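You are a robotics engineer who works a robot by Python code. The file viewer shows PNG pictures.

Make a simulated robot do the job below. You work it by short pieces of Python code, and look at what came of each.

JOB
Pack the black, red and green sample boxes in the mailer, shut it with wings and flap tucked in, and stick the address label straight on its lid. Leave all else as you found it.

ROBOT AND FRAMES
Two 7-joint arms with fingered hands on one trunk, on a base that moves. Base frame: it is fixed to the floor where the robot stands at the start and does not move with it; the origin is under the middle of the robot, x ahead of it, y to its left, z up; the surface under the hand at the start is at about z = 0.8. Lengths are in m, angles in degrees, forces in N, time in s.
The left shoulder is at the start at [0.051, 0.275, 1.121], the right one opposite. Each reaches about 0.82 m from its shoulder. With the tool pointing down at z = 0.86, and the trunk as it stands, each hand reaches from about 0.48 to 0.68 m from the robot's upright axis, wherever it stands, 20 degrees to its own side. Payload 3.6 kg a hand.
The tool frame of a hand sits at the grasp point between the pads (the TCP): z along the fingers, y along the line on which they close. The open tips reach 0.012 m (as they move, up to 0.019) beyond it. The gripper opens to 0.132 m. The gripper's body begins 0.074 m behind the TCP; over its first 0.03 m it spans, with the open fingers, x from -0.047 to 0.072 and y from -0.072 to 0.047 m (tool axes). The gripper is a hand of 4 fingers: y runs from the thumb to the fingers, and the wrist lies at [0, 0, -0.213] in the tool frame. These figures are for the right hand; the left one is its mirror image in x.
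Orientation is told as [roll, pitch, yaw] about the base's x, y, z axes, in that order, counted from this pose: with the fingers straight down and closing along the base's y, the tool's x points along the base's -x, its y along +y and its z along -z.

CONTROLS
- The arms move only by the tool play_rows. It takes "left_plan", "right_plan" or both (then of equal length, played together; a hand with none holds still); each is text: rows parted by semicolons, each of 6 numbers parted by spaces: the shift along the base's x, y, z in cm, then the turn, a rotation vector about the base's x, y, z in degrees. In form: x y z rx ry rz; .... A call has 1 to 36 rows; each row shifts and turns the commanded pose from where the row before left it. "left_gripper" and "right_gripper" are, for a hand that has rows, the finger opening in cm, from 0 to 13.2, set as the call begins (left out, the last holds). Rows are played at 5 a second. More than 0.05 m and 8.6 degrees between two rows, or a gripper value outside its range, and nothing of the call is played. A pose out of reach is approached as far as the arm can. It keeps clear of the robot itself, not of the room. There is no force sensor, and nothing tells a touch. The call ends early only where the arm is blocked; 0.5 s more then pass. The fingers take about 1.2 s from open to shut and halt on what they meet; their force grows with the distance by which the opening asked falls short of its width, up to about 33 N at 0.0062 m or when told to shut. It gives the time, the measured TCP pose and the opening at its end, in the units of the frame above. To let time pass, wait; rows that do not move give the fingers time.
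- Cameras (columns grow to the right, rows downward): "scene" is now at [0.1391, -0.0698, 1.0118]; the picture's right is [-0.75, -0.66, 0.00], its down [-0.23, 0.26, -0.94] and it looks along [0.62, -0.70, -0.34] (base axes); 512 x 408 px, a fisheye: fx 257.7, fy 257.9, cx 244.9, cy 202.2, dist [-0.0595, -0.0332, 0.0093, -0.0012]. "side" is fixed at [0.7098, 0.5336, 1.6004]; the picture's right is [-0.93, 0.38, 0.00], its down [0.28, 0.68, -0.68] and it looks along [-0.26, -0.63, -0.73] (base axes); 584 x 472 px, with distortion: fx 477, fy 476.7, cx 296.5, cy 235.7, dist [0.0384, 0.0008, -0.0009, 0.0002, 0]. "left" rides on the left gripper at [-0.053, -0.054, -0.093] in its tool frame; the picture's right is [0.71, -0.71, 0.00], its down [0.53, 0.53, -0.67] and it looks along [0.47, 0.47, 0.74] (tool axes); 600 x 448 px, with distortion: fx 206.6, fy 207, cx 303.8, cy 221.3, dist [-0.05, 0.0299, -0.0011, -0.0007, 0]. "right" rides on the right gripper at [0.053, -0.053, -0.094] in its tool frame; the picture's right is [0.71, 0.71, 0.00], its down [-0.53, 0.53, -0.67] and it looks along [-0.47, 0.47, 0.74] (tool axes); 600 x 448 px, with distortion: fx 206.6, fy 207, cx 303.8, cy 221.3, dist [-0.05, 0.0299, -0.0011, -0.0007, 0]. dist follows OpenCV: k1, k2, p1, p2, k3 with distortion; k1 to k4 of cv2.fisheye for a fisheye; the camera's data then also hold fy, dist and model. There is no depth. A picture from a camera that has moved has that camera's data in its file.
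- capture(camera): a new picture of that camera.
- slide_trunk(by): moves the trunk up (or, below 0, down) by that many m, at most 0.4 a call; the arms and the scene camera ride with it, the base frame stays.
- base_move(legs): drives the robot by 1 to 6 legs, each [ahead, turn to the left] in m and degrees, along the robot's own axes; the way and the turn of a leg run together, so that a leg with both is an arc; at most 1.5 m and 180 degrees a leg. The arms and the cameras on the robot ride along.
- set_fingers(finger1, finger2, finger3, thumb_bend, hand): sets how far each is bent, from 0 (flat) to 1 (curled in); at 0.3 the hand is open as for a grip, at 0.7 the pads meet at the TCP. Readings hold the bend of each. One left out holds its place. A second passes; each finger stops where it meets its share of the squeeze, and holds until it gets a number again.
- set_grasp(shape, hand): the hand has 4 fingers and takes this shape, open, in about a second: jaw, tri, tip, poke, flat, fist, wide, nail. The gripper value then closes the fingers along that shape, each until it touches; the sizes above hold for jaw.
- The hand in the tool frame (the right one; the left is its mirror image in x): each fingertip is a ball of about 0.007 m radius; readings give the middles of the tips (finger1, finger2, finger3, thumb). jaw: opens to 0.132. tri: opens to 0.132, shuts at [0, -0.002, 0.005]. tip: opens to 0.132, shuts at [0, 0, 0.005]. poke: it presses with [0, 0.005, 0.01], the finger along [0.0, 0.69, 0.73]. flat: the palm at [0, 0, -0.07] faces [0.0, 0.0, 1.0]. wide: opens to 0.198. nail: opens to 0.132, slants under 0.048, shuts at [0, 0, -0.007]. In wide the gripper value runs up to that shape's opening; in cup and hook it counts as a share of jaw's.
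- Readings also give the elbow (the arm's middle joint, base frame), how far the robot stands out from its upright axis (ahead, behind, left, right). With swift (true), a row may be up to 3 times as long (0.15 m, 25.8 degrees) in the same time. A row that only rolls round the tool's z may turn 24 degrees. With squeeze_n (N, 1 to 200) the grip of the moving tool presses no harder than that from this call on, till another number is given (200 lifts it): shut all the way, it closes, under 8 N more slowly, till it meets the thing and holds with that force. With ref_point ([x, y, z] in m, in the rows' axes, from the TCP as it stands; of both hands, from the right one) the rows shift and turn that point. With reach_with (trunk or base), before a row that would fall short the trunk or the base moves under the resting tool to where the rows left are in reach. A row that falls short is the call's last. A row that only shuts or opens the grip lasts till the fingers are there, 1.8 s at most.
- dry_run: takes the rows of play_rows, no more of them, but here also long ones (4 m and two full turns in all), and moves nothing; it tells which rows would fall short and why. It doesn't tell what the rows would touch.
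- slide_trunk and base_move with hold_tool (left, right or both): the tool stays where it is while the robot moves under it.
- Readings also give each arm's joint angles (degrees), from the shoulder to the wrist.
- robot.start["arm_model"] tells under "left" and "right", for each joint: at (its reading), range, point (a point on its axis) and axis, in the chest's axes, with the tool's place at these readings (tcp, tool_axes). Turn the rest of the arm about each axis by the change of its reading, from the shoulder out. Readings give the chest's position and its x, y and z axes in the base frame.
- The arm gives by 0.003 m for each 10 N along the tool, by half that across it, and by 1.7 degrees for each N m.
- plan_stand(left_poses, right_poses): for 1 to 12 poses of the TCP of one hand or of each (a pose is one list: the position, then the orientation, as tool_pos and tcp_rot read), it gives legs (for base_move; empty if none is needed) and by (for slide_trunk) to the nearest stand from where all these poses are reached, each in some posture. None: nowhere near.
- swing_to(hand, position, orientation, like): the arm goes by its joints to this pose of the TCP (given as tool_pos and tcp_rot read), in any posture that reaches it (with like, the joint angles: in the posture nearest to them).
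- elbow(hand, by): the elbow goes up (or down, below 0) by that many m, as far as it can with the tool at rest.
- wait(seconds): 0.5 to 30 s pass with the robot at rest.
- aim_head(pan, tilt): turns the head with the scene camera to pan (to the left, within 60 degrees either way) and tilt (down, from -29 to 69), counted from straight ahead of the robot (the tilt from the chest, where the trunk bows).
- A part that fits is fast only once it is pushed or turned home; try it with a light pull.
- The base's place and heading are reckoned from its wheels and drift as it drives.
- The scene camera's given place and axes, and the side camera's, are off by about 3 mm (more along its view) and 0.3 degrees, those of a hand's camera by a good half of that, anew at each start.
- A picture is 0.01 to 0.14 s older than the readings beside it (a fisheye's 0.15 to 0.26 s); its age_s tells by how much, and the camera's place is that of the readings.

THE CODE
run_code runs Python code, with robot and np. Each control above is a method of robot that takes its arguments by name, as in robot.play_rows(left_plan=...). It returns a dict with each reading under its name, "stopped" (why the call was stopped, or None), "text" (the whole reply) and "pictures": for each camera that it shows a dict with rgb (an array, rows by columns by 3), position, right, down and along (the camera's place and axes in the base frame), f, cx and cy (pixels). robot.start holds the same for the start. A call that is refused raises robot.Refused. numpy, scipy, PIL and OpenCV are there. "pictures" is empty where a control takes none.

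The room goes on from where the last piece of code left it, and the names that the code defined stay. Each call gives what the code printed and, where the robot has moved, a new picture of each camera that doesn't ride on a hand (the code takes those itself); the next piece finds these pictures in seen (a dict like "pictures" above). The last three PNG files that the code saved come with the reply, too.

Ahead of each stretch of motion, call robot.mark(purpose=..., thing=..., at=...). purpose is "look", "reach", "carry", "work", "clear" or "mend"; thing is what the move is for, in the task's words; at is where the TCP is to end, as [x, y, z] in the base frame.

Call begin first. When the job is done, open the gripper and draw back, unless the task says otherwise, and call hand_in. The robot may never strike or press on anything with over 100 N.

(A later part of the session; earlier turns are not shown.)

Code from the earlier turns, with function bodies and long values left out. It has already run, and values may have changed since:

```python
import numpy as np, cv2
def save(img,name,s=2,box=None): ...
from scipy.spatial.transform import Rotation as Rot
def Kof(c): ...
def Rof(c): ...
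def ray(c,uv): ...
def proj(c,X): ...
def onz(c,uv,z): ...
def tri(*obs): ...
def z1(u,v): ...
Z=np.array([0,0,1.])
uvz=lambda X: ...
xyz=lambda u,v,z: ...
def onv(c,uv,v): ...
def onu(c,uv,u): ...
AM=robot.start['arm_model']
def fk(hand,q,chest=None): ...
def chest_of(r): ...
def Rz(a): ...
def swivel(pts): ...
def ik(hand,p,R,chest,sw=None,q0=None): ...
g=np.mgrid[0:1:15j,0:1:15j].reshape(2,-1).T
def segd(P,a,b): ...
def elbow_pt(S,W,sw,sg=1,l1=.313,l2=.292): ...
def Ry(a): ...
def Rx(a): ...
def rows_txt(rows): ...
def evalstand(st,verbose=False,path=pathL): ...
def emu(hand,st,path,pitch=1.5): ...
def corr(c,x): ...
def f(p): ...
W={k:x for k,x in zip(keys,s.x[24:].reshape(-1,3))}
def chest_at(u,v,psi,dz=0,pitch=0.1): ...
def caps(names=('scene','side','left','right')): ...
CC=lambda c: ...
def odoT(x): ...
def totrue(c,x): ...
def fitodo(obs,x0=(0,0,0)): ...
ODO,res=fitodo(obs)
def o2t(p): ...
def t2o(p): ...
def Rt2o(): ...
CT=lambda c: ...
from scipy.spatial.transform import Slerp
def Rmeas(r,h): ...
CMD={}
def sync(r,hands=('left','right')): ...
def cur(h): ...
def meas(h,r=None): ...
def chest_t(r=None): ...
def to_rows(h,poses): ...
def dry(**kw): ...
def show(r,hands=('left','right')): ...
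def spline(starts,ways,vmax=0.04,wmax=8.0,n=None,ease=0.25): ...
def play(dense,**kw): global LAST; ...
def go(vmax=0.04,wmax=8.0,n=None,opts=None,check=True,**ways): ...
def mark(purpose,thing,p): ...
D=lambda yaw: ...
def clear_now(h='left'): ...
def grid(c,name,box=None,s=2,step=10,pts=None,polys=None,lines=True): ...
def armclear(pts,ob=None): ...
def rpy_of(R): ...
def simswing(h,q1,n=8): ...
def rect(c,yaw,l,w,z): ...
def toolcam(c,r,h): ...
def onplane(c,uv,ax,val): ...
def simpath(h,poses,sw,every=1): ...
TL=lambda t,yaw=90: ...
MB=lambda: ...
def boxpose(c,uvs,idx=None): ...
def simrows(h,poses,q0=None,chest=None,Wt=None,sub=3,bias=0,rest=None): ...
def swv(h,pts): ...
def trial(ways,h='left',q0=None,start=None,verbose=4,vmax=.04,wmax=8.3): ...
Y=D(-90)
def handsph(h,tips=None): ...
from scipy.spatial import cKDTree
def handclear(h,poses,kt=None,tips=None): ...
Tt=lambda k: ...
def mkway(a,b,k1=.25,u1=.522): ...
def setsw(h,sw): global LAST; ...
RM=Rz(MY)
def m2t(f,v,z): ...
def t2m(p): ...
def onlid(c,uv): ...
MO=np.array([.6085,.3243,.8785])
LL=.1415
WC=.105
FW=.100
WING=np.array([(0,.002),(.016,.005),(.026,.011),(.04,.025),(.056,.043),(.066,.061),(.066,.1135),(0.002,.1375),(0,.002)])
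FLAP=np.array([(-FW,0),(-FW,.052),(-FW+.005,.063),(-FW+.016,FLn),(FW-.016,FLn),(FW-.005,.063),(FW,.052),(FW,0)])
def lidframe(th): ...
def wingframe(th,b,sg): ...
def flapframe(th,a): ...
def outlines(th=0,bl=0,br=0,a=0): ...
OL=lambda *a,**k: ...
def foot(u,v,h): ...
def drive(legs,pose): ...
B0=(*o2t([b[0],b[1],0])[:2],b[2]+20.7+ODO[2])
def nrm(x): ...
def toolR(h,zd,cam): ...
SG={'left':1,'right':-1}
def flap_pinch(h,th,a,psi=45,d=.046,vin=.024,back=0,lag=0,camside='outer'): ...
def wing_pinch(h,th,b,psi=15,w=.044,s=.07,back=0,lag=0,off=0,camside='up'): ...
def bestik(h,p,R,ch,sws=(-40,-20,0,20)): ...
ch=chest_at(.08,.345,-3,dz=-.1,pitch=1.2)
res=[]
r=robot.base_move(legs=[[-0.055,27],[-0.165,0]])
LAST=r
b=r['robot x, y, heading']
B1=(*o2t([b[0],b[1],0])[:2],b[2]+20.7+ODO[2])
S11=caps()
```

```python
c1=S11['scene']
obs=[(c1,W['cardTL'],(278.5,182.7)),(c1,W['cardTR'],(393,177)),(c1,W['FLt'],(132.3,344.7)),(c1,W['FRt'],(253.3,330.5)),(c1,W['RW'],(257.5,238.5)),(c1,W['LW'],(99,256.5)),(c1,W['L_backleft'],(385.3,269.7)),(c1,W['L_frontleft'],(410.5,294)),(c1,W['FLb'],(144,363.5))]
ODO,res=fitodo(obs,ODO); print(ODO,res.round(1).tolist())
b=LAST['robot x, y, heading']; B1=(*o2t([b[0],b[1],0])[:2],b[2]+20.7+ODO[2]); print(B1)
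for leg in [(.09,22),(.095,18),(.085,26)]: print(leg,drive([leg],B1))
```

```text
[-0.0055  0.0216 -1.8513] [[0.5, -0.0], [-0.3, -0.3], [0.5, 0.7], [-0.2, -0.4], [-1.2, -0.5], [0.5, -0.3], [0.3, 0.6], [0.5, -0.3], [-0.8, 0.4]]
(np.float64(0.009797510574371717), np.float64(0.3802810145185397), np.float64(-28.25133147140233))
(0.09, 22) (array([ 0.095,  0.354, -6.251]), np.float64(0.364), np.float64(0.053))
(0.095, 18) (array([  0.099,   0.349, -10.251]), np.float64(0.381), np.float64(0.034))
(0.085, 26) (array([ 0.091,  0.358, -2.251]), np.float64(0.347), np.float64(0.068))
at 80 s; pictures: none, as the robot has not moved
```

```python
r=robot.base_move(legs=[[0.092,23]]); LAST=r; sync(r)
mark('look','mailer',cur('left')[0])
r=robot.aim_head(pan=2,tilt=38); LAST=r; sync(r); show(r)
S12=caps(); grid(CT(S12['scene']),'a.png',(120,80,512,330),3.3,step=10,pts=[W[k] for k in W],polys=OL(),lines=False)
```

```text
t 83.5 stopped None base [0.2103, 0.2754, -25.1] chest [0.2087, 0.277, 1.3515]
left uvz [0.2451 0.6566 0.9044] err [0. 0. 0.] z-axis [-0. -0. -1.] y-axis [ 0.65  0.76 -0.  ] gap 0.0586 bend [0.38, 0.47, 0.38, 0.47] 
   q [-28.6, 53.0, -29.2, 139.8, -155.3, 84.2, -79.3] elbow [0.0608 0.8693 1.1748]
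right uvz [ 0.3372 -0.0548  1.2683] err [0. 0. 0.] z-axis [-0.  0. -1.] y-axis [0.11 0.99 0.  ] gap 0.1317 bend [0.3, 0.3, 0.3, 0.3] 
   q [42.2, 100.0, -18.5, 132.8, -65.9, 97.8, 141.7] elbow [ 0.1202 -0.2431  1.4321]
at 84 s; pictures: scene, side, a.png
```

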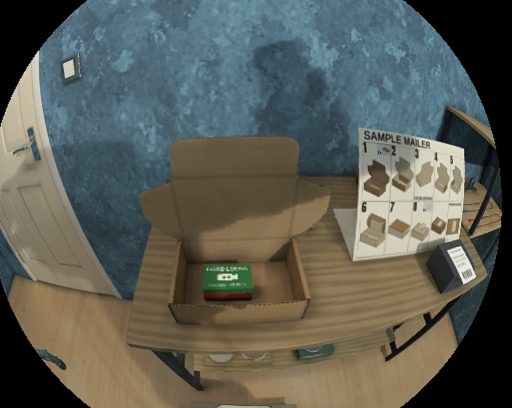

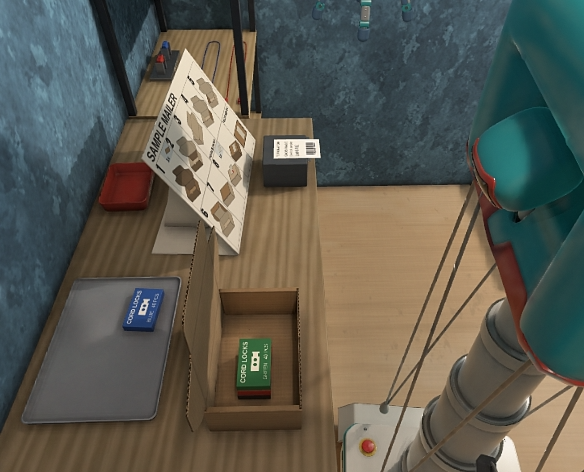

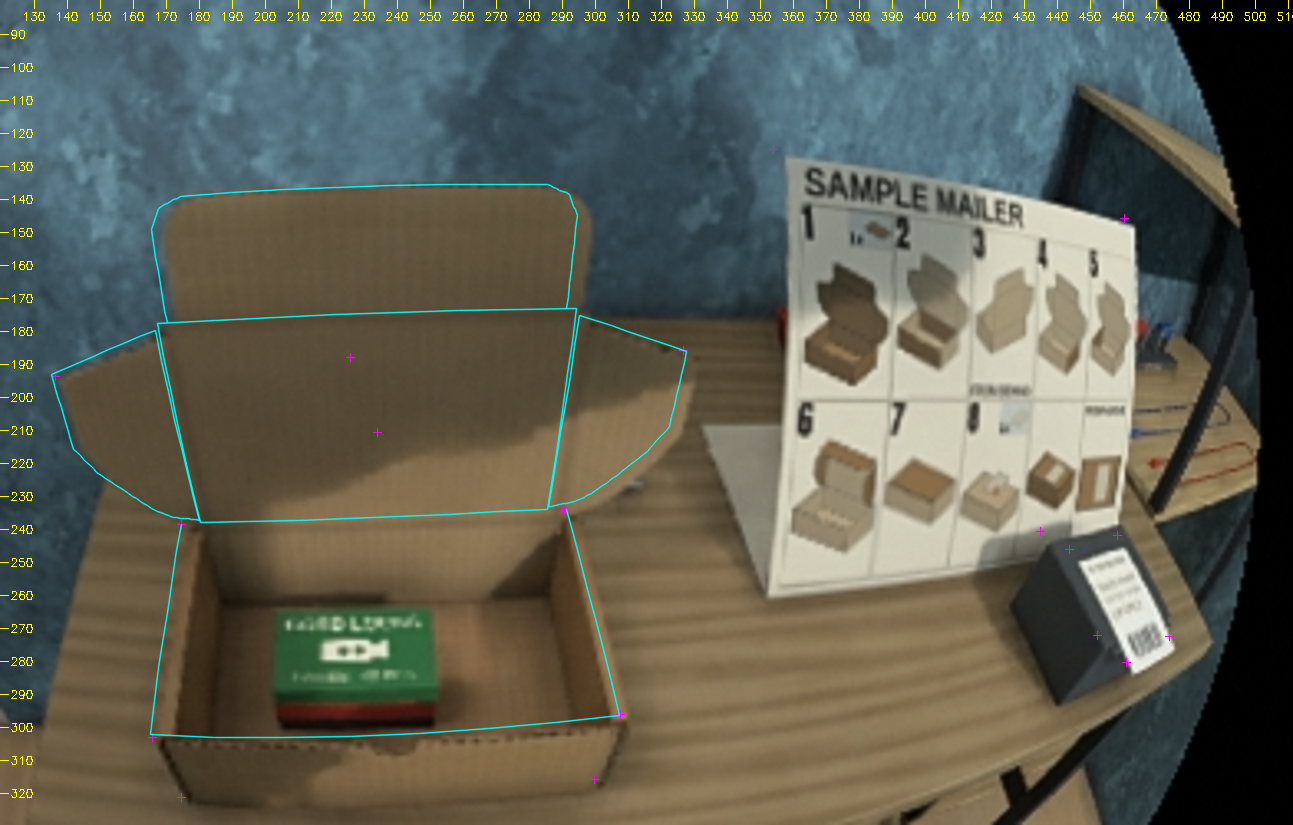

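```python
c1=S12['scene']
obs=[(c1,W['cardTL'],(357.7,127)),(c1,W['cardTR'],(463.5,148.3)),(c1,W['FLt'],(168.3,304)),(c1,W['FRt'],(310.3,299.3)),(c1,W['RW'],(331,187.5)),(c1,W['LW'],(139,194.3)),(c1,W['L_backleft'],(446.5,249.3)),(c1,W['L_frontleft'],(463,283.7)),(c1,W['FLb'],(177,323)),(c1,W['FRb'],(302.3,318)),(c1,W['L_frontright'],(475.7,275.3))]
ODO,res=fitodo(obs,ODO); print(ODO,res.round(1).tolist())
grid(CT(S12['scene']),'a.png',(120,120,350,335),5.5,step=10,polys=OL(),lines=False)
grid(CT(S12['right']),'b.png',(150,0,450,300),4,step=10,pts=[W[k] for k in W],polys=OL(),lines=False)
b=LAST['robot x, y, heading']; print(o2t([b[0],b[1],0]),b[2]+20.7+ODO[2])
```

```text
[ 0.002   0.0168 -1.1184] [[0.8, -0.6], [0.2, -0.1], [-0.5, 0.7], [0.5, -0.6], [-0.2, 0.4], [0.1, -0.1], [-0.1, -0.3], [0.1, -0.3], [-0.5, -0.3], [-0.0, 0.1], [0.1, 0.2]]
[0.1018 0.3464 0.    ] -5.518405355477983
at 84 s; pictures: a.png, b.png
```

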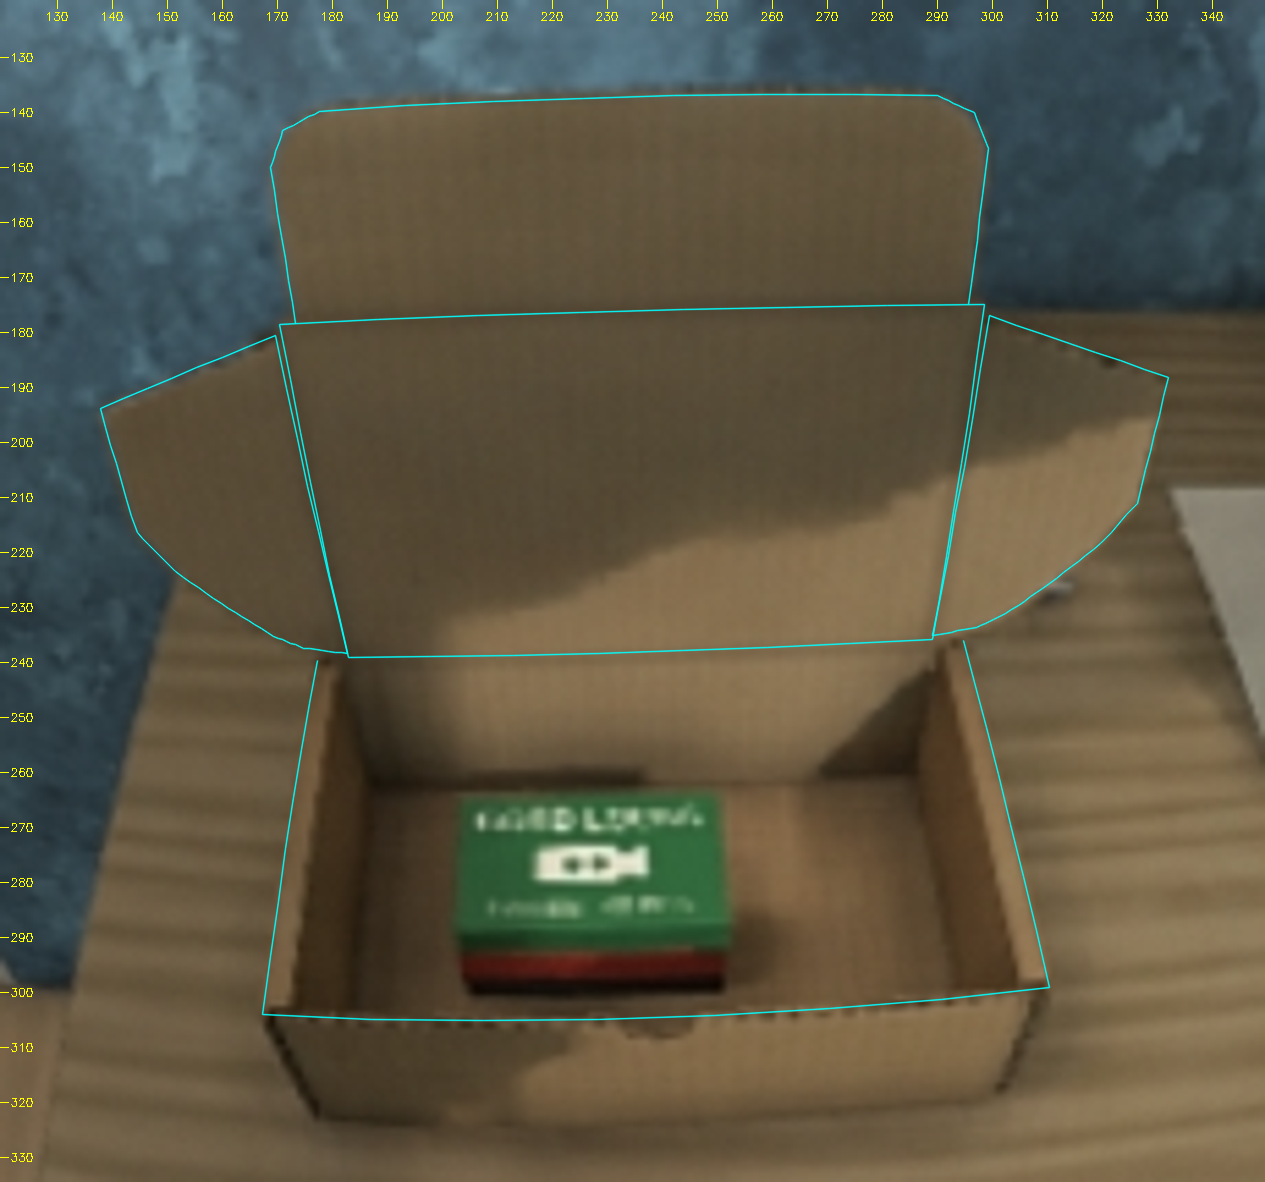

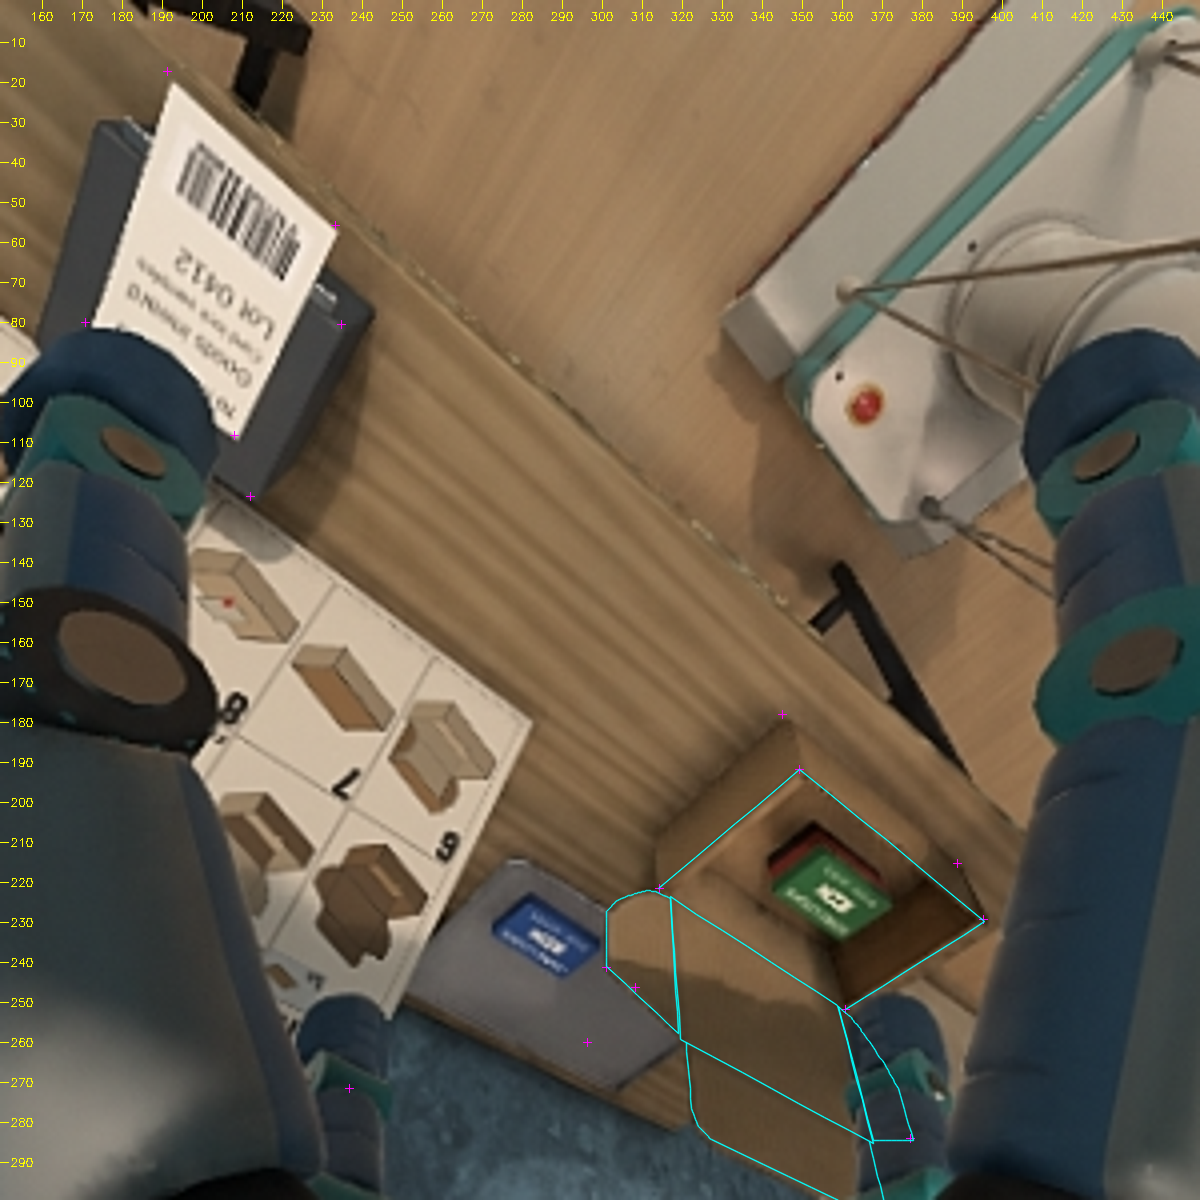

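```python
from matplotlib.path import Path as MPath
```

```text
Traceback (most recent call last):
  File "code63", line 2, in <module>
    from matplotlib.path import Path as MPath
ModuleNotFoundError: No module named 'matplotlib'
at 84 s; pictures: none, as the robot has not moved
```

```python
def fillpoly(poly,step=.003):
    poly=np.array(poly,np.float32); lo_,hi_=poly.min(0),poly.max(0)
    G=np.array([(x,y) for x in np.arange(lo_[0],hi_[0]+step,step) for y in np.arange(lo_[1],hi_[1]+step,step)])
    ins=np.array([cv2.pointPolygonTest(poly*1000,(float(x*1000),float(y*1000)),False)>=0 for x,y in G])
    E=np.vstack([np.linspace(a,b,max(2,int(np.linalg.norm(b-a)/step)+1)) for a,b in zip(poly,np.roll(poly,-1,0))])
    return np.vstack([G[ins],E])
PW=fillpoly(WING[:-1]); PF=fillpoly(FLAP); PL=fillpoly([(-WC,0),(WC,0),(WC,LL),(-WC,LL)])
def parts(th=0,bl=0,br=0,a=0):
    s,n,v=lidframe(th); o={'lid':MO+np.outer(PL[:,0],v)+np.outer(PL[:,1],s)}
    for k,b,sg in(('wl',bl,1),('wr',br,-1)):
        oo,s,w,_=wingframe(th,b,sg); o[k]=oo+np.outer(PW[:,0],w)+np.outer(PW[:,1],s)
    oo,v,d,_=flapframe(th,a); o['flap']=oo+np.outer(PF[:,0],v)+np.outer(PF[:,1],d)
    return o
def statics():
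    R_=fillpoly([(0,-.078),(.148,-.078),(.148,-.003),(0,-.003)]); F_=fillpoly([(-.117,-.078),(.117,-.078),(.117,-.003),(-.117,-.003)])
    walls=np.array([m2t(f,sg*v,z) for f,z in R_ for sg in(1,-1) for v in(.1103,.1155)]+[m2t(.146,v,z) for v,z in F_])
    gg=np.mgrid[0:1:50j,0:1:50j].reshape(2,-1).T
    card=np.c_[.58+gg[:,1]*.155-(1-gg[:,0])*.027,-.37+gg[:,0]*.43,.8+gg[:,1]*.27]
    return {'walls':cKDTree(walls),'card':cKDTree(card)}
STAT=statics()
def tipsr(h,r):
    sg=1 if h=='right' else -1; r=np.broadcast_to(r,4); dirs=np.array([[sg,0,0],[0,1,0],[-sg,0,0],[0,-1,0.]])
    return dirs*r[:,None]+np.outer(np.interp(r,[0,.073,.105],[.005,.005,-.019]),[0,0,1])
def clears(h,pose,r,state):
    S=handsph(h,tipsr(h,r)); p,R=pose; X=S[:,:3]@R.T+p; o={}
    for k,kt in {**{k:cKDTree(v) for k,v in parts(*state).items()},**STAT}.items(): o[k]=int(round(1000*((kt.query(X)[0]-S[:,3]).min()-.0015)))
    o['table']=int(1000*((X[:,2]-S[:,3]).min()-.8)); return o
OB=np.c_[.58+g[:,1]*.155,-.37+g[:,0]*.425,.8+g[:,1]*.27]
for a in (0,45,90,120,135): print(a,clears('left',flap_pinch('left',0,a),.012,(0,0,0,a)),clears('left',flap_pinch('left',0,a),.025,(0,0,0,a)))
F0=flap_pinch('left',0,0); Fpre=flap_pinch('left',0,0,back=.05)
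R_c=cur('left')[1]; mid=Slerp([0,1],Rot.from_matrix([R_c,Fpre[1]]))(.55).as_matrix(); print(np.degrees(Rot.from_matrix(Fpre[1]@R_c.T).magnitude()))
wayF=[([.47,.57,1.06],mid),Fpre]
qe,pe=trial(wayF,verbose=3)
qe,pe=trial([F0]+[flap_pinch('left',0,a) for a in range(15,136,15)],q0=qe,start=pe,verbose=3)
```

```text
0 {'lid': 31, 'wl': 42, 'wr': 176, 'flap': -1, 'walls': 177, 'card': 340, 'table': 252} {'lid': 28, 'wl': 36, 'wr': 173, 'flap': 8, 'walls': 170, 'card': 332, 'table': 245}
45 {'lid': 31, 'wl': 40, 'wr': 176, 'flap': -1, 'walls': 151, 'card': 350, 'table': 227} {'lid': 28, 'wl': 34, 'wr': 172, 'flap': 8, 'walls': 146, 'card': 346, 'table': 221}
90 {'lid': 31, 'wl': 36, 'wr': 175, 'flap': -1, 'walls': 103, 'card': 348, 'table': 172} {'lid': 24, 'wl': 29, 'wr': 171, 'flap': 8, 'walls': 99, 'card': 342, 'table': 172}
120 {'lid': 21, 'wl': 22, 'wr': 172, 'flap': -1, 'walls': 43, 'card': 341, 'table': 72} {'lid': 11, 'wl': 13, 'wr': 165, 'flap': 8, 'walls': 43, 'card': 333, 'table': 72}
135 {'lid': 10, 'wl': 6, 'wr': 170, 'flap': -1, 'walls': 20, 'card': 337, 'table': 31} {'lid': 2, 'wl': 0, 'wr': 163, 'flap': 8, 'walls': 20, 'card': 329, 'table': 31}
93.2862590386558
rows 15 min clear 0.531 at 14, max err 0.000, joint margin 2 end [  35.   17.   -4.   89. -115.   99.   -9.] -70
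    [0.254 0.657 0.911] [ -27.   53.  -28.  140. -153.   86.  -79.] -20 c0.701
    [0.338 0.635 0.98 ] [ -10.   47.  -14.  137. -126.  102.  -65.] -34 c0.675
    [0.425 0.595 1.038] [   9.   39.   -8.  124. -111.  112.  -47.] -47 c0.642
    [0.507 0.544 1.075] [  22.   31.   -5.  109. -108.  111.  -31.] -57 c0.607
    [0.585 0.468 1.1  ] [  32.   21.   -4.   94. -112.  103.  -14.] -67 c0.554
rows 20 min clear 0.471 at 19, max err 0.000, joint margin 13 end [  25.   18.  -61.   46. -151.  -72.  -69.] -26
    [0.61  0.429 1.095] [  35.   16.   -5.   89. -116.   98.  -10.] -70 c0.519
    [0.598 0.404 1.068] [  27.   14.  -10.   98. -125.   86.  -16.] -71 c0.500
    [0.579 0.404 1.059] [  13.   14.  -14.  111. -135.   68.  -30.] -71 c0.520
    [0.566 0.404 1.043] [   2.   15.  -20.  113. -138.   41.  -51.] -71 c0.528
    [0.56  0.404 1.023] [   4.   29.  -38.  102. -125.   -0.  -73.] -50 c0.518
    [0.563 0.404 1.002] [  16.   31.  -57.   81. -139.  -39.  -69.] -31 c0.496
    [0.573 0.404 0.986] [  24.   20.  -61.   50. -150.  -69.  -69.] -27 c0.473
at 84 s; pictures: none, as the robot has not moved
```

```python
WP=dict(psi=40,w=.046,s=.092)
for cs in ('up','outer'):
    print(cs)
    for h in ('left','right'):
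        print(' ',h,'pre',clears(h,wing_pinch(h,0,0,back=.055,camside=cs,**WP),.025,(0,0,0,0)))
    for th,b,a in [(0,0,0),(0,96,0),(35,96,0),(42,96,0),(35,96,72)]:
        print('  ',th,b,a,clears('left',wing_pinch('left',th,b,camside=cs,**WP),.012,(th,b,b,a)))
def slerpR(A,B,t): return Slerp([0,1],Rot.from_matrix([A,B]))(t).as_matrix()
for cs in ('up','outer'):
  for h in ('left','right'):
    pre=wing_pinch(h,0,0,back=.06,camside=cs,**WP); p0,R_c=cur(h)
    print(cs,h,'turn',np.degrees(Rot.from_matrix(pre[1]@R_c.T).magnitude()).round(),pre[0].round(3))
    qe,pe=trial([((p0+pre[0])/2+[0,0,.04],slerpR(R_c,pre[1],.55)),pre],h=h,verbose=0)
    qe,pe=trial([wing_pinch(h,0,b,camside=cs,**WP) for b in range(0,97,12)]+[wing_pinch(h,t,96,camside=cs,**WP) for t in (12,24,36)],h=h,q0=qe,start=pe,verbose=4)
```

```text
up
  left pre {'lid': 69, 'wl': 25, 'wr': 280, 'flap': 74, 'walls': 137, 'card': 441, 'table': 184}
  right pre {'lid': 69, 'wl': 280, 'wr': 25, 'flap': 74, 'walls': 137, 'card': 40, 'table': 184}
   0 0 0 {'lid': 32, 'wl': -1, 'wr': 243, 'flap': 52, 'walls': 88, 'card': 404, 'table': 155}
   0 96 0 {'lid': 30, 'wl': -1, 'wr': 154, 'flap': 42, 'walls': 79, 'card': 348, 'table': 155}
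   35 96 0 {'lid': 30, 'wl': -1, 'wr': 154, 'flap': 42, 'walls': 15, 'card': 348, 'table': 89}
   42 96 0 {'lid': 30, 'wl': -1, 'wr': 154, 'flap': 42, 'walls': 1, 'card': 345, 'table': 62}
   35 96 72 {'lid': 30, 'wl': -1, 'wr': 154, 'flap': 1, 'walls': 15, 'card': 348, 'table': 89}
outer
  left pre {'lid': 69, 'wl': 25, 'wr': 280, 'flap': 74, 'walls': 137, 'card': 441, 'table': 184}
  right pre {'lid': 69, 'wl': 280, 'wr': 25, 'flap': 74, 'walls': 137, 'card': 20, 'table': 184}
   0 0 0 {'lid': 32, 'wl': -1, 'wr': 243, 'flap': 52, 'walls': 88, 'card': 404, 'table': 155}
   0 96 0 {'lid': 30, 'wl': -1, 'wr': 154, 'flap': 42, 'walls': 79, 'card': 348, 'table': 155}
   35 96 0 {'lid': 30, 'wl': -1, 'wr': 154, 'flap': 42, 'walls': 15, 'card': 348, 'table': 89}
   42 96 0 {'lid': 30, 'wl': -1, 'wr': 154, 'flap': 42, 'walls': 1, 'card': 345, 'table': 62}
   35 96 72 {'lid': 30, 'wl': -1, 'wr': 154, 'flap': 1, 'walls': 15, 'card': 348, 'table': 89}
up left turn 50.0 [0.611 0.525 1.012]
rows 13 min clear 0.601 at 12, max err 0.000, joint margin 4 end [  28.   34.  -15.   77.  -94.   81. -118.] -47
rows 20 min clear 0.519 at 13, max err 0.352, joint margin 0 end [  17.   37.  -42.  113. -161.   54.  -11.] -38
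    [0.611 0.514 1.003] [  28.   32.  -16.   76.  -95.   80. -119.] -48 c0.590
    [0.594 0.476 0.974] [  16.   28.  -17.   92. -112.   64.  -96.] -53 c0.558
    [0.571 0.461 0.974] [   2.   13.  -17.  111. -156.   59.  -58.] -73 c0.529
    [0.56  0.435 0.974] [  17.   37.  -42.  112. -161.   54.  -11.] -38 c0.519
    [0.531 0.425 0.951] [  17.   37.  -42.  113. -161.   54.  -11.] -38 c0.519
up right turn 135.0 [0.606 0.124 1.012]
rows 19 min clear 0.121 at 18, max err 0.007, joint margin 0 end [  89.   36. -146.   66.   43.   52.  171.] 71
rows 20 min clear 0.104 at 1, max err 0.604, joint margin 0 end [ -8.  68. -20. 110. 164.  85. -26.] -1
    [0.606 0.134 1.003] [  89.   34. -146.   65.   44.   52.  171.] 71 c0.116
    [0.59  0.173 0.974] [  88.   35. -140.   80.   63.   30.  164.] 62 c0.148
    [0.568 0.189 0.974] [  89.   34. -137.  103.  152.   38.   98.] 55 c0.232
    [0.558 0.215 0.974] [  88.   29. -137.  107.  164.   54.  100.] 54 c0.259
    [0.528 0.226 0.951] [  88.   29. -137.  108.  164.   54.  100.] 54 c0.261
outer left turn 95.0 [0.611 0.525 1.012]
rows 14 min clear 0.602 at 13, max err 0.000, joint margin 4 end [  26.   23.    0.   77. -108.   93.  -30.] -66
rows 20 min clear 0.518 at 13, max err 0.085, joint margin 0 end [  14.   34.  -39.  114. -164.   56.   80.] -44
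    [0.611 0.514 1.003] [  26.   21.   -1.   76. -109.   92.  -31.] -66 c0.590
    [0.594 0.476 0.974] [  14.   14.   -2.   92. -123.   77.  -13.] -73 c0.558
    [0.571 0.461 0.974] [  -1.   -2.   -5.  110. -158.   66.   14.] -93 c0.529
    [0.56  0.435 0.974] [  14.   34.  -39.  113. -164.   56.   80.] -44 c0.519
    [0.531 0.425 0.951] [  14.   34.  -39.  113. -164.   56.   80.] -44 c0.519
outer right turn 144.0 [0.606 0.124 1.012]
rows 20 min clear 0.105 at 19, max err 0.000, joint margin 10 end [ 44.  34. -35.  60. -80.  77. -38.] -33
rows 20 min clear 0.089 at 1, max err 0.078, joint margin 4 end [  13.   22.  -33.  106. -160.   54.   55.] -58
    [0.606 0.134 1.003] [ 44.  32. -36.  59. -80.  75. -39.] -34 c0.101
    [0.59  0.173 0.974] [ 32.  34. -38.  80. -94.  53. -11.] -34 c0.148
    [0.568 0.189 0.974] [  17.   28.  -35.  103. -147.   49.   44.] -49 c0.232
    [0.558 0.215 0.974] [  13.   22.  -33.  105. -160.   54.   55.] -57 c0.248
    [0.528 0.226 0.951] [  13.   22.  -33.  106. -160.   54.   55.] -58 c0.250
at 84 s; pictures: none, as the robot has not moved
```

```python
def lean(fw,lf):   # tool axis for a wrist leaning forward (to the robot) and left, degrees
    return nrm(-(Z+np.tan(np.radians(fw))*(-RM[:,0])+np.tan(np.radians(lf))*RM[:,1]))
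def press_pose(h,pt,nout,zd,cam,gap=0):
    R=toolR(h,zd,cam); tips=tipsr(h,.0075)@R.T; sup=(tips@(-nout)).max()+.007
    return pt+nout*(sup+gap),R
def flap_push(h,th,a,d=.046,v=-.02,gap=0,fw=None,lf=None,cam=(0,-1,0)):
    o,vv,dd,n=flapframe(th,a); nu=th+a-90
    fw=np.interp(nu,[-55,17,84],[-18,8,48]) if fw is None else fw
    lf=np.interp(nu,[-55,17,84],[-18,-20,-12]) if lf is None else lf
    return press_pose(h,o+v*vv+d*dd-n*.0015,-n,lean(fw,lf),np.array(cam,float),gap)
def lid_push(h,th,s=.115,v=.055,gap=0,fw=None,lf=25,cam=(0,1,0)):
    ss,n,vv=lidframe(th); fw=np.interp(th,[30,90],[-22,0]) if fw is None else fw
    return press_pose(h,MO+s*ss+v*vv-n*.0015,-n,lean(fw,lf),np.array(cam,float),gap)
def seqW(h,cs): return [wing_pinch(h,0,b,camside=cs,**WP) for b in range(0,97,12)]+[wing_pinch(h,t,96,camside=cs,**WP) for t in (12,24,35)]
def seq2(h,cs):
    sg=SG[h]; out=wing_pinch(h,35,96,back=.05,camside=cs,**WP); cam=(0,sg,0) if cs=='outer' else (1,0,0)
    if h=='right':
        pre=flap_push(h,35,0,gap=.018,cam=cam); rest=[flap_push(h,35,a,cam=cam) for a in (0,24,48,72)]+[flap_push(h,t,a,cam=cam) for t,a in ((42,90),(52,108),(64,112))]
        way=[(m2t(.135,-.17,.115),slerpR(out[1],pre[1],.35)),(m2t(.085,-.135,.20),slerpR(out[1],pre[1],.75)),pre]
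    else:
        pre=lid_push(h,38,gap=.018,cam=cam); rest=[lid_push(h,t,cam=cam) for t in (38,55,72,90)]
        way=[(m2t(.125,.165,.095),slerpR(out[1],pre[1],.35)),(m2t(.065,.135,.14),slerpR(out[1],pre[1],.75)),pre]
    return [out]+way+rest
def evalseq(h,q0,start,ways):
    d=spline({h:start},{h:ways},.045,8.4)[h]; o=simrows(h,d,q0,sub=2); lo,hi=np.array(AM[h]['range'],float).T
    Q=np.array([x[0] for x in o]); return max(x[1] for x in o),np.minimum(Q-lo,hi-Q).min(),np.abs(np.diff(Q,axis=0)).max(),o
CAND={}
for h in ('left','right'):
  for cs in ('outer','up'):
    pre=wing_pinch(h,0,0,back=.06,camside=cs,**WP)
    for q in bestik(h,*pre,chest_t(),(-30,0,25)):
        e,m,st,o=evalseq(h,q,pre,seqW(h,cs)); e2,m2,st2,o2=evalseq(h,o[-1][0],seqW(h,cs)[-1],seq2(h,cs)) if e<.003 else (9,0,0,o)
        print(h,cs,q.round(),'W e%.3f m%.0f st%.0f'%(e,m,st),o[-1][0].round(),o[-1][2][3].round(2),'| e%.3f m%.0f st%.0f'%(e2,m2,st2),o2[-1][0].round()); CAND.setdefault((h,cs),[]).append(q)
```

```text
left outer [ 32.  43. -30.  77. -80.  70. -29.] W e0.079 m2 st15 [   6.   24.  -28.  113. -162.   56.   59.] [0.22 0.73 1.07] | e9.000 m0 st0 [   6.   24.  -28.  113. -162.   56.   59.]
left outer [ 46.  56. -62.  78. -53.  52. -37.] W e0.044 m1 st60 [  61.    3. -134.   83.   -1. -114.   19.] [0.41 0.55 1.18] | e9.000 m0 st0 [  61.    3. -134.   83.   -1. -114.   19.]
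left outer [ 65.  59. -95.  78. -22.  42. -55.] W e0.000 m7 st12 [  44.   14. -111.   84.  -32. -108.   -4.] [0.37 0.63 1.13] | e0.000 m0 st20 [  68.   34. -106.   92.   74.  -28.  -52.]
left up [  32.   43.  -30.   77.  -80.   70. -119.] W e0.081 m2 st15 [   5.   24.  -28.  113. -162.   55.  -34.] [0.21 0.73 1.07] | e9.000 m0 st0 [   5.   24.  -28.  113. -162.   55.  -34.]
left up [ 32.  43. -30.  77. 100. -70.  61.] W e0.018 m1 st21 [-27. -22. -13.  98. -56.   2. 171.] [0.04 0.51 1.08] | e9.000 m0 st0 [-27. -22. -13.  98. -56.   2. 171.]
left up [  46.   56.  -62.   78.  -53.   52. -127.] W e0.044 m9 st136 [  27.   17.  -90.   84.  -55.  -94. -109.] [0.3  0.67 1.08] | e9.000 m0 st0 [  27.   17.  -90.   84.  -55.  -94. -109.]
left up [ 46.  56. -62.  78. 127. -52.  53.] W e0.567 m5 st134 [-44. 122.   1. 117. 119.  57. 127.] [0.23 0.89 1.48] | e9.000 m0 st0 [-44. 122.   1. 117. 119.  57. 127.]
left up [  65.   59.  -95.   78.  -23.   42. -145.] W e0.000 m7 st12 [  44.   14. -111.   84.  -32. -108.  -94.] [0.37 0.63 1.13] | e0.118 m0 st69 [  44.   34.  -72.   92.   63.  -53. -157.]
left up [ 65.  59. -95.  78. 158. -42.  34.] W e0.680 m0 st190 [-20. 141.  -6. 119.   1.  -9. -97.] [0.24 0.82 1.58] | e9.000 m0 st0 [-20. 141.  -6. 119.   1.  -9. -97.]
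right outer [ 45.  35. -38.  60. -77.  75. -39.] W e0.076 m4 st17 [  16.   25.  -37.  106. -160.   53.   60.] [ 0.19 -0.06  1.08] | e9.000 m0 st0 [  16.   25.  -37.  106. -160.   53.   60.]
right outer [ 45.  35. -38.  60. 103. -75. 141.] W e0.116 m2 st13 [ 32.  36. -40.  77.  89. -50. 170.] [ 0.26 -0.1   1.15] | e9.000 m0 st0 [ 32.  36. -40.  77.  89. -50. 170.]
right outer [ 57.  44. -69.  60. -48.  61. -47.] W e0.000 m7 st31 [  66.   -2. -140.   82.   -0. -108.   22.] [0.37 0.11 1.2 ] | e0.008 m2 st57 [  74.    4. -127.   98.   10.  -77.    9.]
right outer [ 57.  44. -69.  60. 132. -61. 133.] W e0.045 m0 st42 [  42.   15. -107.   83.  139.   96.  172.] [0.3  0.01 1.12] | e9.000 m0 st0 [  42.   15. -107.   83.  139.   96.  172.]
right outer [ 69.  45. -97.  60. -20.  53. -60.] W e0.000 m15 st13 [  47.   13. -114.   83.  -34. -100.   -3.] [0.32 0.03 1.14] | e0.000 m8 st20 [  64.   10. -117.   99.    3.  -79.   -5.]
right outer [ 69.  45. -97.  60. 160. -53. 120.] W e0.042 m0 st43 [ 30.  17. -91.  83. 124.  86. 162.] [ 0.25 -0.    1.09] | e9.000 m0 st0 [ 30.  17. -91.  83. 124.  86. 162.]
right up [  45.   35.  -38.   60.  -77.   75. -129.] W e0.076 m4 st17 [  16.   25.  -37.  106. -160.   53.  -30.] [ 0.19 -0.06  1.08] | e9.000 m0 st0 [  16.   25.  -37.  106. -160.   53.  -30.]
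right up [ 45.  35. -38.  60. 103. -75.  51.] W e0.088 m0 st23 [-24. -23. -17.  84. -37.  -6. 150.] [0.03 0.2  1.08] | e9.000 m0 st0 [-24. -23. -17.  84. -37.  -6. 150.]
right up [  57.   44.  -69.   60.  -48.   61. -137.] W e0.000 m7 st31 [  66.   -2. -140.   82.    0. -108.  -68.] [0.37 0.11 1.2 ] | e0.030 m1 st54 [  73.    5. -126.   98.    9.  -77.  -75.]
right up [ 57.  44. -69.  60. 132. -61.  43.] W e0.410 m0 st111 [ 27.  17. -88.  83. 121.  83.  71.] [ 0.24 -0.    1.08] | e9.000 m0 st0 [ 27.  17. -88.  83. 121.  83.  71.]
right up [  69.   45.  -97.   60.  -20.   53. -150.] W e0.000 m15 st13 [  47.   13. -114.   83.  -34. -100.  -93.] [0.32 0.03 1.14] | e0.000 m0 st33 [  41.   17.  -93.   99.  -12.  -77. -115.]
right up [ 69.  45. -97.  60. 160. -53.  30.] W e0.393 m0 st109 [ 25.  17. -85.  83. 119.  81.  69.] [ 0.23 -0.    1.08] | e9.000 m0 st0 [ 25.  17. -85.  83. 119.  81.  69.]
at 84 s; pictures: none, as the robot has not moved
```

```python
def evalseq(h,q0,start,ways,chest=None):
    d=spline({h:start},{h:ways},.045,8.4)[h]; o=simrows(h,d,q0,sub=2,chest=chest); lo,hi=np.array(AM[h]['range'],float).T
    Q=np.array([x[0] for x in o]); return max(x[1] for x in o),np.minimum(Q-lo,hi-Q).min(),np.abs(np.diff(Q,axis=0)).max(),o
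cp,cR=chest_t()
for dz in (0,-.08):
  ch=(cp+[0.003*(dz<0),0,dz],cR@Ry(-dz*11))
  for h in ('left','right'):
    pre=wing_pinch(h,0,0,back=.10,camside='outer',**WP)
    for sw in (15,25,38):
        q,e,pts,sv=ik(h,*pre,ch,sw,q0=[65,55,-95,70,-22,45,-55])
        e,m,st,o=evalseq(h,q,pre,seqW(h,'outer'),ch); e2,m2,st2,o2=evalseq(h,o[-1][0],seqW(h,'outer')[-1],seq2(h,'outer'),ch) if e<.003 else (9,0,0,o)
        print(dz,h,sw,q.round(),'W e%.3f m%.0f st%.0f'%(e,m,st),o[-1][0].round(),'| e%.3f m%.0f st%.0f'%(e2,m2,st2),o2[-1][0].round())
for h in ('left','right'):
    pre=wing_pinch(h,0,0,back=.10,camside='outer',**WP); q,e,pts,sv=ik(h,*pre,chest_t(),25,q0=[65,55,-95,70,-22,45,-55]); print(h,pre[0]); simswing(h,q)
```

```text
0 left 15 [ 57.  64. -79.  80. -36.  49. -47.] W e0.000 m2 st15 [  53.    9. -124.   84.  -16. -113.    8.] | e0.000 m0 st22 [  64.   35. -100.   92.   72.  -32.  -54.]
0 left 25 [ 65.  64. -93.  80. -23.  46. -55.] W e0.000 m7 st12 [  45.   14. -112.   84.  -31. -108.   -3.] | e0.000 m3 st18 [ 63.  35. -98.  92.  72. -34. -55.]
0 left 38 [  76.   62. -111.   80.   -5.   43.  -67.] W e0.000 m17 st12 [ 32.  17. -96.  84. -49. -98. -15.] | e0.000 m11 st16 [ 50.  35. -80.  92.  66. -47. -63.]
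0 right 15 [ 65.  50. -85.  62. -32.  59. -53.] W e0.000 m10 st14 [  56.    8. -126.   82.  -20. -105.    7.] | e0.000 m2 st41 [  74.    4. -127.   98.   10.  -77.    9.]
0 right 25 [ 71.  50. -96.  62. -21.  57. -59.] W e0.000 m15 st12 [  48.   13. -115.   83.  -33. -100.   -2.] | e0.000 m7 st21 [  65.   10. -118.   99.    4.  -79.   -3.]
0 right 38 [  78.   48. -111.   62.   -5.   56.  -68.] W e0.000 m23 st12 [  37.   16. -101.   83.  -47.  -92.  -13.] | e0.000 m14 st17 [  51.   16. -104.   99.   -6.  -78.  -22.]
-0.08 left 15 [ 65.  72. -79.  89. -35.  51. -39.] W e0.000 m1 st19 [  88.  -10. -146.  102.   35. -114.   45.] | e0.002 m0 st101 [ 104.   24. -140.  104.  142.    2.  -88.]
-0.08 left 25 [ 76.  72. -96.  89. -23.  47. -47.] W e0.161 m3 st74 [ 17.  20. -73. 103. -64. -87. -40.] | e9.000 m0 st0 [ 17.  20. -73. 103. -64. -87. -40.]
-0.08 left 38 [  89.   69. -117.   88.   -5.   45.  -61.] W e0.000 m0 st17 [  49.   21. -106.  103.  -34. -115.  -16.] | e0.000 m1 st16 [ 48.  39. -66. 105.  65. -63. -60.]
-0.08 right 15 [ 73.  58. -85.  72. -32.  60. -45.] W e0.000 m1 st15 [  83.   -2. -141.  101.   14. -114.   30.] | e0.076 m0 st51 [ 131.    2. -143.  106.  129.    0.  -63.]
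-0.08 right 25 [ 80.  58. -98.  72. -21.  57. -52.] W e0.000 m0 st12 [  71.   10. -128.  101.   -9. -115.    9.] | e0.000 m1 st17 [  67.   17. -106.  114.    7.  -88.  -14.]
-0.08 right 38 [  89.   56. -114.   72.   -5.   55.  -61.] W e0.000 m4 st12 [  60.   17. -116.  102.  -25. -111.   -6.] | e0.000 m2 st17 [  66.   18. -105.  114.    6.  -88.  -16.]
left [0.6115 0.5557 1.038 ]
[0.246 0.659 0.907] [-0. -0. -1.] c0.705
[0.248 0.61  0.886] [-0.19 -0.19 -0.96] c0.668
[0.258 0.578 0.882] [-0.35 -0.31 -0.88] c0.636
[0.284 0.559 0.891] [-0.46 -0.4  -0.79] c0.613
[0.333 0.547 0.908] [-0.5  -0.49 -0.71] c0.600
[0.406 0.541 0.935] [-0.43 -0.6  -0.67] c0.600
[0.501 0.542 0.975] [-0.27 -0.7  -0.66] c0.612
[0.612 0.556 1.038] [-0.01 -0.77 -0.64] c0.635
right [0.6055 0.0929 1.038 ]
[ 0.345 -0.052  1.271] [-0. -0. -1.] c0.520
[ 0.377 -0.02   1.249] [-0.1   0.29 -0.95] c0.461
[0.412 0.01  1.228] [-0.18  0.52 -0.84] c0.393
[0.451 0.039 1.203] [-0.21  0.67 -0.71] c0.324
[0.491 0.064 1.169] [-0.19  0.77 -0.61] c0.257
[0.529 0.083 1.127] [-0.15  0.82 -0.56] c0.200
[0.567 0.093 1.081] [-0.08  0.81 -0.57] c0.154
[0.605 0.093 1.038] [ 0.01  0.77 -0.64] c0.120
at 84 s; pictures: none, as the robot has not moved
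```

```python
QP={};PRE={}
for h,rr in (('left',[.06,.044,.06,.044]),('right',.073)):
    PRE[h]=wing_pinch(h,0,0,back=.085,camside='outer',**WP); q1,e,pts,sv=ik(h,*PRE[h],chest_t(),42,q0=[76,55,-111,70,-5,45,-67]); QP[h]=q1
    q0=np.array(LAST[h+'_joint angles']); print(h,q1.round())
    for t in np.linspace(.3,1,8):
        tcp,Rt,pts,_=fk(h,q0+(q1-q0)*t,chest_t()); print('  ',tcp.round(3),clears(h,(tcp,Rt),rr,(0,0,0,0)),round(armclear(pts),3))
    e,m,st,o=evalseq(h,q1,PRE[h],seqW(h,'outer')); e2,m2,st2,o2=evalseq(h,o[-1][0],seqW(h,'outer')[-1],seq2(h,'outer')); print(e,m,st,e2,m2,st2)
```

```text
left [  78.   59. -117.   79.    2.   42.  -72.]
   [0.222 0.543 0.894] {'lid': 295, 'wl': 268, 'wr': 408, 'flap': 295, 'walls': 186, 'card': 539, 'table': 55} 0.617
   [0.231 0.528 0.905] {'lid': 266, 'wl': 236, 'wr': 381, 'flap': 267, 'walls': 170, 'card': 523, 'table': 62} 0.596
   [0.255 0.519 0.917] {'lid': 239, 'wl': 205, 'wr': 352, 'flap': 241, 'walls': 146, 'card': 501, 'table': 74} 0.582
   [0.295 0.513 0.929] {'lid': 193, 'wl': 178, 'wr': 323, 'flap': 196, 'walls': 114, 'card': 481, 'table': 87} 0.575
   [0.353 0.509 0.941] {'lid': 141, 'wl': 120, 'wr': 303, 'flap': 145, 'walls': 77, 'card': 470, 'table': 96} 0.576
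   [0.427 0.511 0.957] {'lid': 105, 'wl': 60, 'wr': 297, 'flap': 109, 'walls': 67, 'card': 456, 'table': 110} 0.584
   [0.515 0.522 0.984] {'lid': 84, 'wl': 53, 'wr': 272, 'flap': 89, 'walls': 105, 'card': 443, 'table': 137} 0.6
   [0.611 0.544 1.028] {'lid': 91, 'wl': 60, 'wr': 292, 'flap': 89, 'walls': 165, 'card': 456, 'table': 184} 0.622
1.5713341255716682e-10 20.56101095492383 12.318909262203887 7.692107190417937e-10 14.76651058193707 16.063882109228757
right [  79.   46. -116.   61.    0.   54.  -70.]
   [0.402 0.035 1.223] {'lid': 287, 'wl': 429, 'wr': 277, 'flap': 251, 'walls': 354, 'card': 290, 'table': 365} 0.367
   [0.427 0.061 1.206] {'lid': 245, 'wl': 402, 'wr': 224, 'flap': 225, 'walls': 315, 'card': 255, 'table': 348} 0.314
   [0.454 0.084 1.184] {'lid': 194, 'wl': 371, 'wr': 179, 'flap': 172, 'walls': 284, 'card': 217, 'table': 325} 0.264
   [0.482 0.102 1.156] {'lid': 152, 'wl': 333, 'wr': 142, 'flap': 127, 'walls': 252, 'card': 168, 'table': 287} 0.22
   [0.51  0.115 1.124] {'lid': 119, 'wl': 306, 'wr': 111, 'flap': 94, 'walls': 211, 'card': 122, 'table': 249} 0.183
   [0.539 0.121 1.089] {'lid': 97, 'wl': 290, 'wr': 78, 'flap': 76, 'walls': 179, 'card': 83, 'table': 214} 0.154
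   [0.571 0.117 1.055] {'lid': 89, 'wl': 286, 'wr': 57, 'flap': 76, 'walls': 162, 'card': 51, 'table': 188} 0.132
   [0.606 0.104 1.028] {'lid': 94, 'wl': 289, 'wr': 79, 'flap': 88, 'walls': 164, 'card': 20, 'table': 177} 0.114
1.7821867559164788e-10 26.310745302947538 13.040974897289825 1.9427025788821998e-10 13.893100144757739 16.754390839766838
at 84 s; pictures: none, as the robot has not moved
```

```python
def swing(h,pose,q):
    global LAST
    r=robot.swing_to(hand=h,position=[float(x) for x in t2o(pose[0])],orientation=[float(x) for x in rpy_of(pose[1])],like=[float(x) for x in q]); LAST=r
    if r['stopped']: sync(r,[h]); print('STOPPED',r['stopped'])
    else: CMD[h]=(t2o(pose[0]),Rt2o()@pose[1])
    return r
for h in ('left','right'):
    mark('reach',h+' wing of the mailer',wing_pinch(h,0,0,camside='outer',**WP)[0]); r=swing(h,PRE[h],QP[h])
show(r)
S13=caps()
for h,n in (('left','a.png'),('right','b.png')): grid(CT(S13[h]),n,(100,0,500,320),3,step=20,polys=OL(),lines=False)
```

```text
t 93.9 stopped None base [0.2103, 0.2754, -25.1] chest [0.2093, 0.2762, 1.3518]
left uvz [0.6107 0.5442 1.0281] err [-0.7 -0.1 -0.3] z-axis [-0.01 -0.77 -0.64] y-axis [-0.7   0.46 -0.54] gap 0.0586 bend [0.38, 0.47, 0.38, 0.47] 
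   q [78.5, 59.9, -117.0, 79.9, 2.1, 41.5, -72.1] elbow [0.4224 0.799  1.3673]
right uvz [0.6063 0.1046 1.029 ] err [0.7 0.2 0.6] z-axis [ 0.01  0.76 -0.65] y-axis [-0.71 -0.45 -0.54] gap 0.1317 bend [0.3, 0.3, 0.3, 0.3] 
   q [79.8, 45.8, -117.3, 62.4, 1.6, 53.2, -71.2] elbow [ 0.379  -0.1009  1.3476]
at 94 s; pictures: scene, side, a.png, b.png
```

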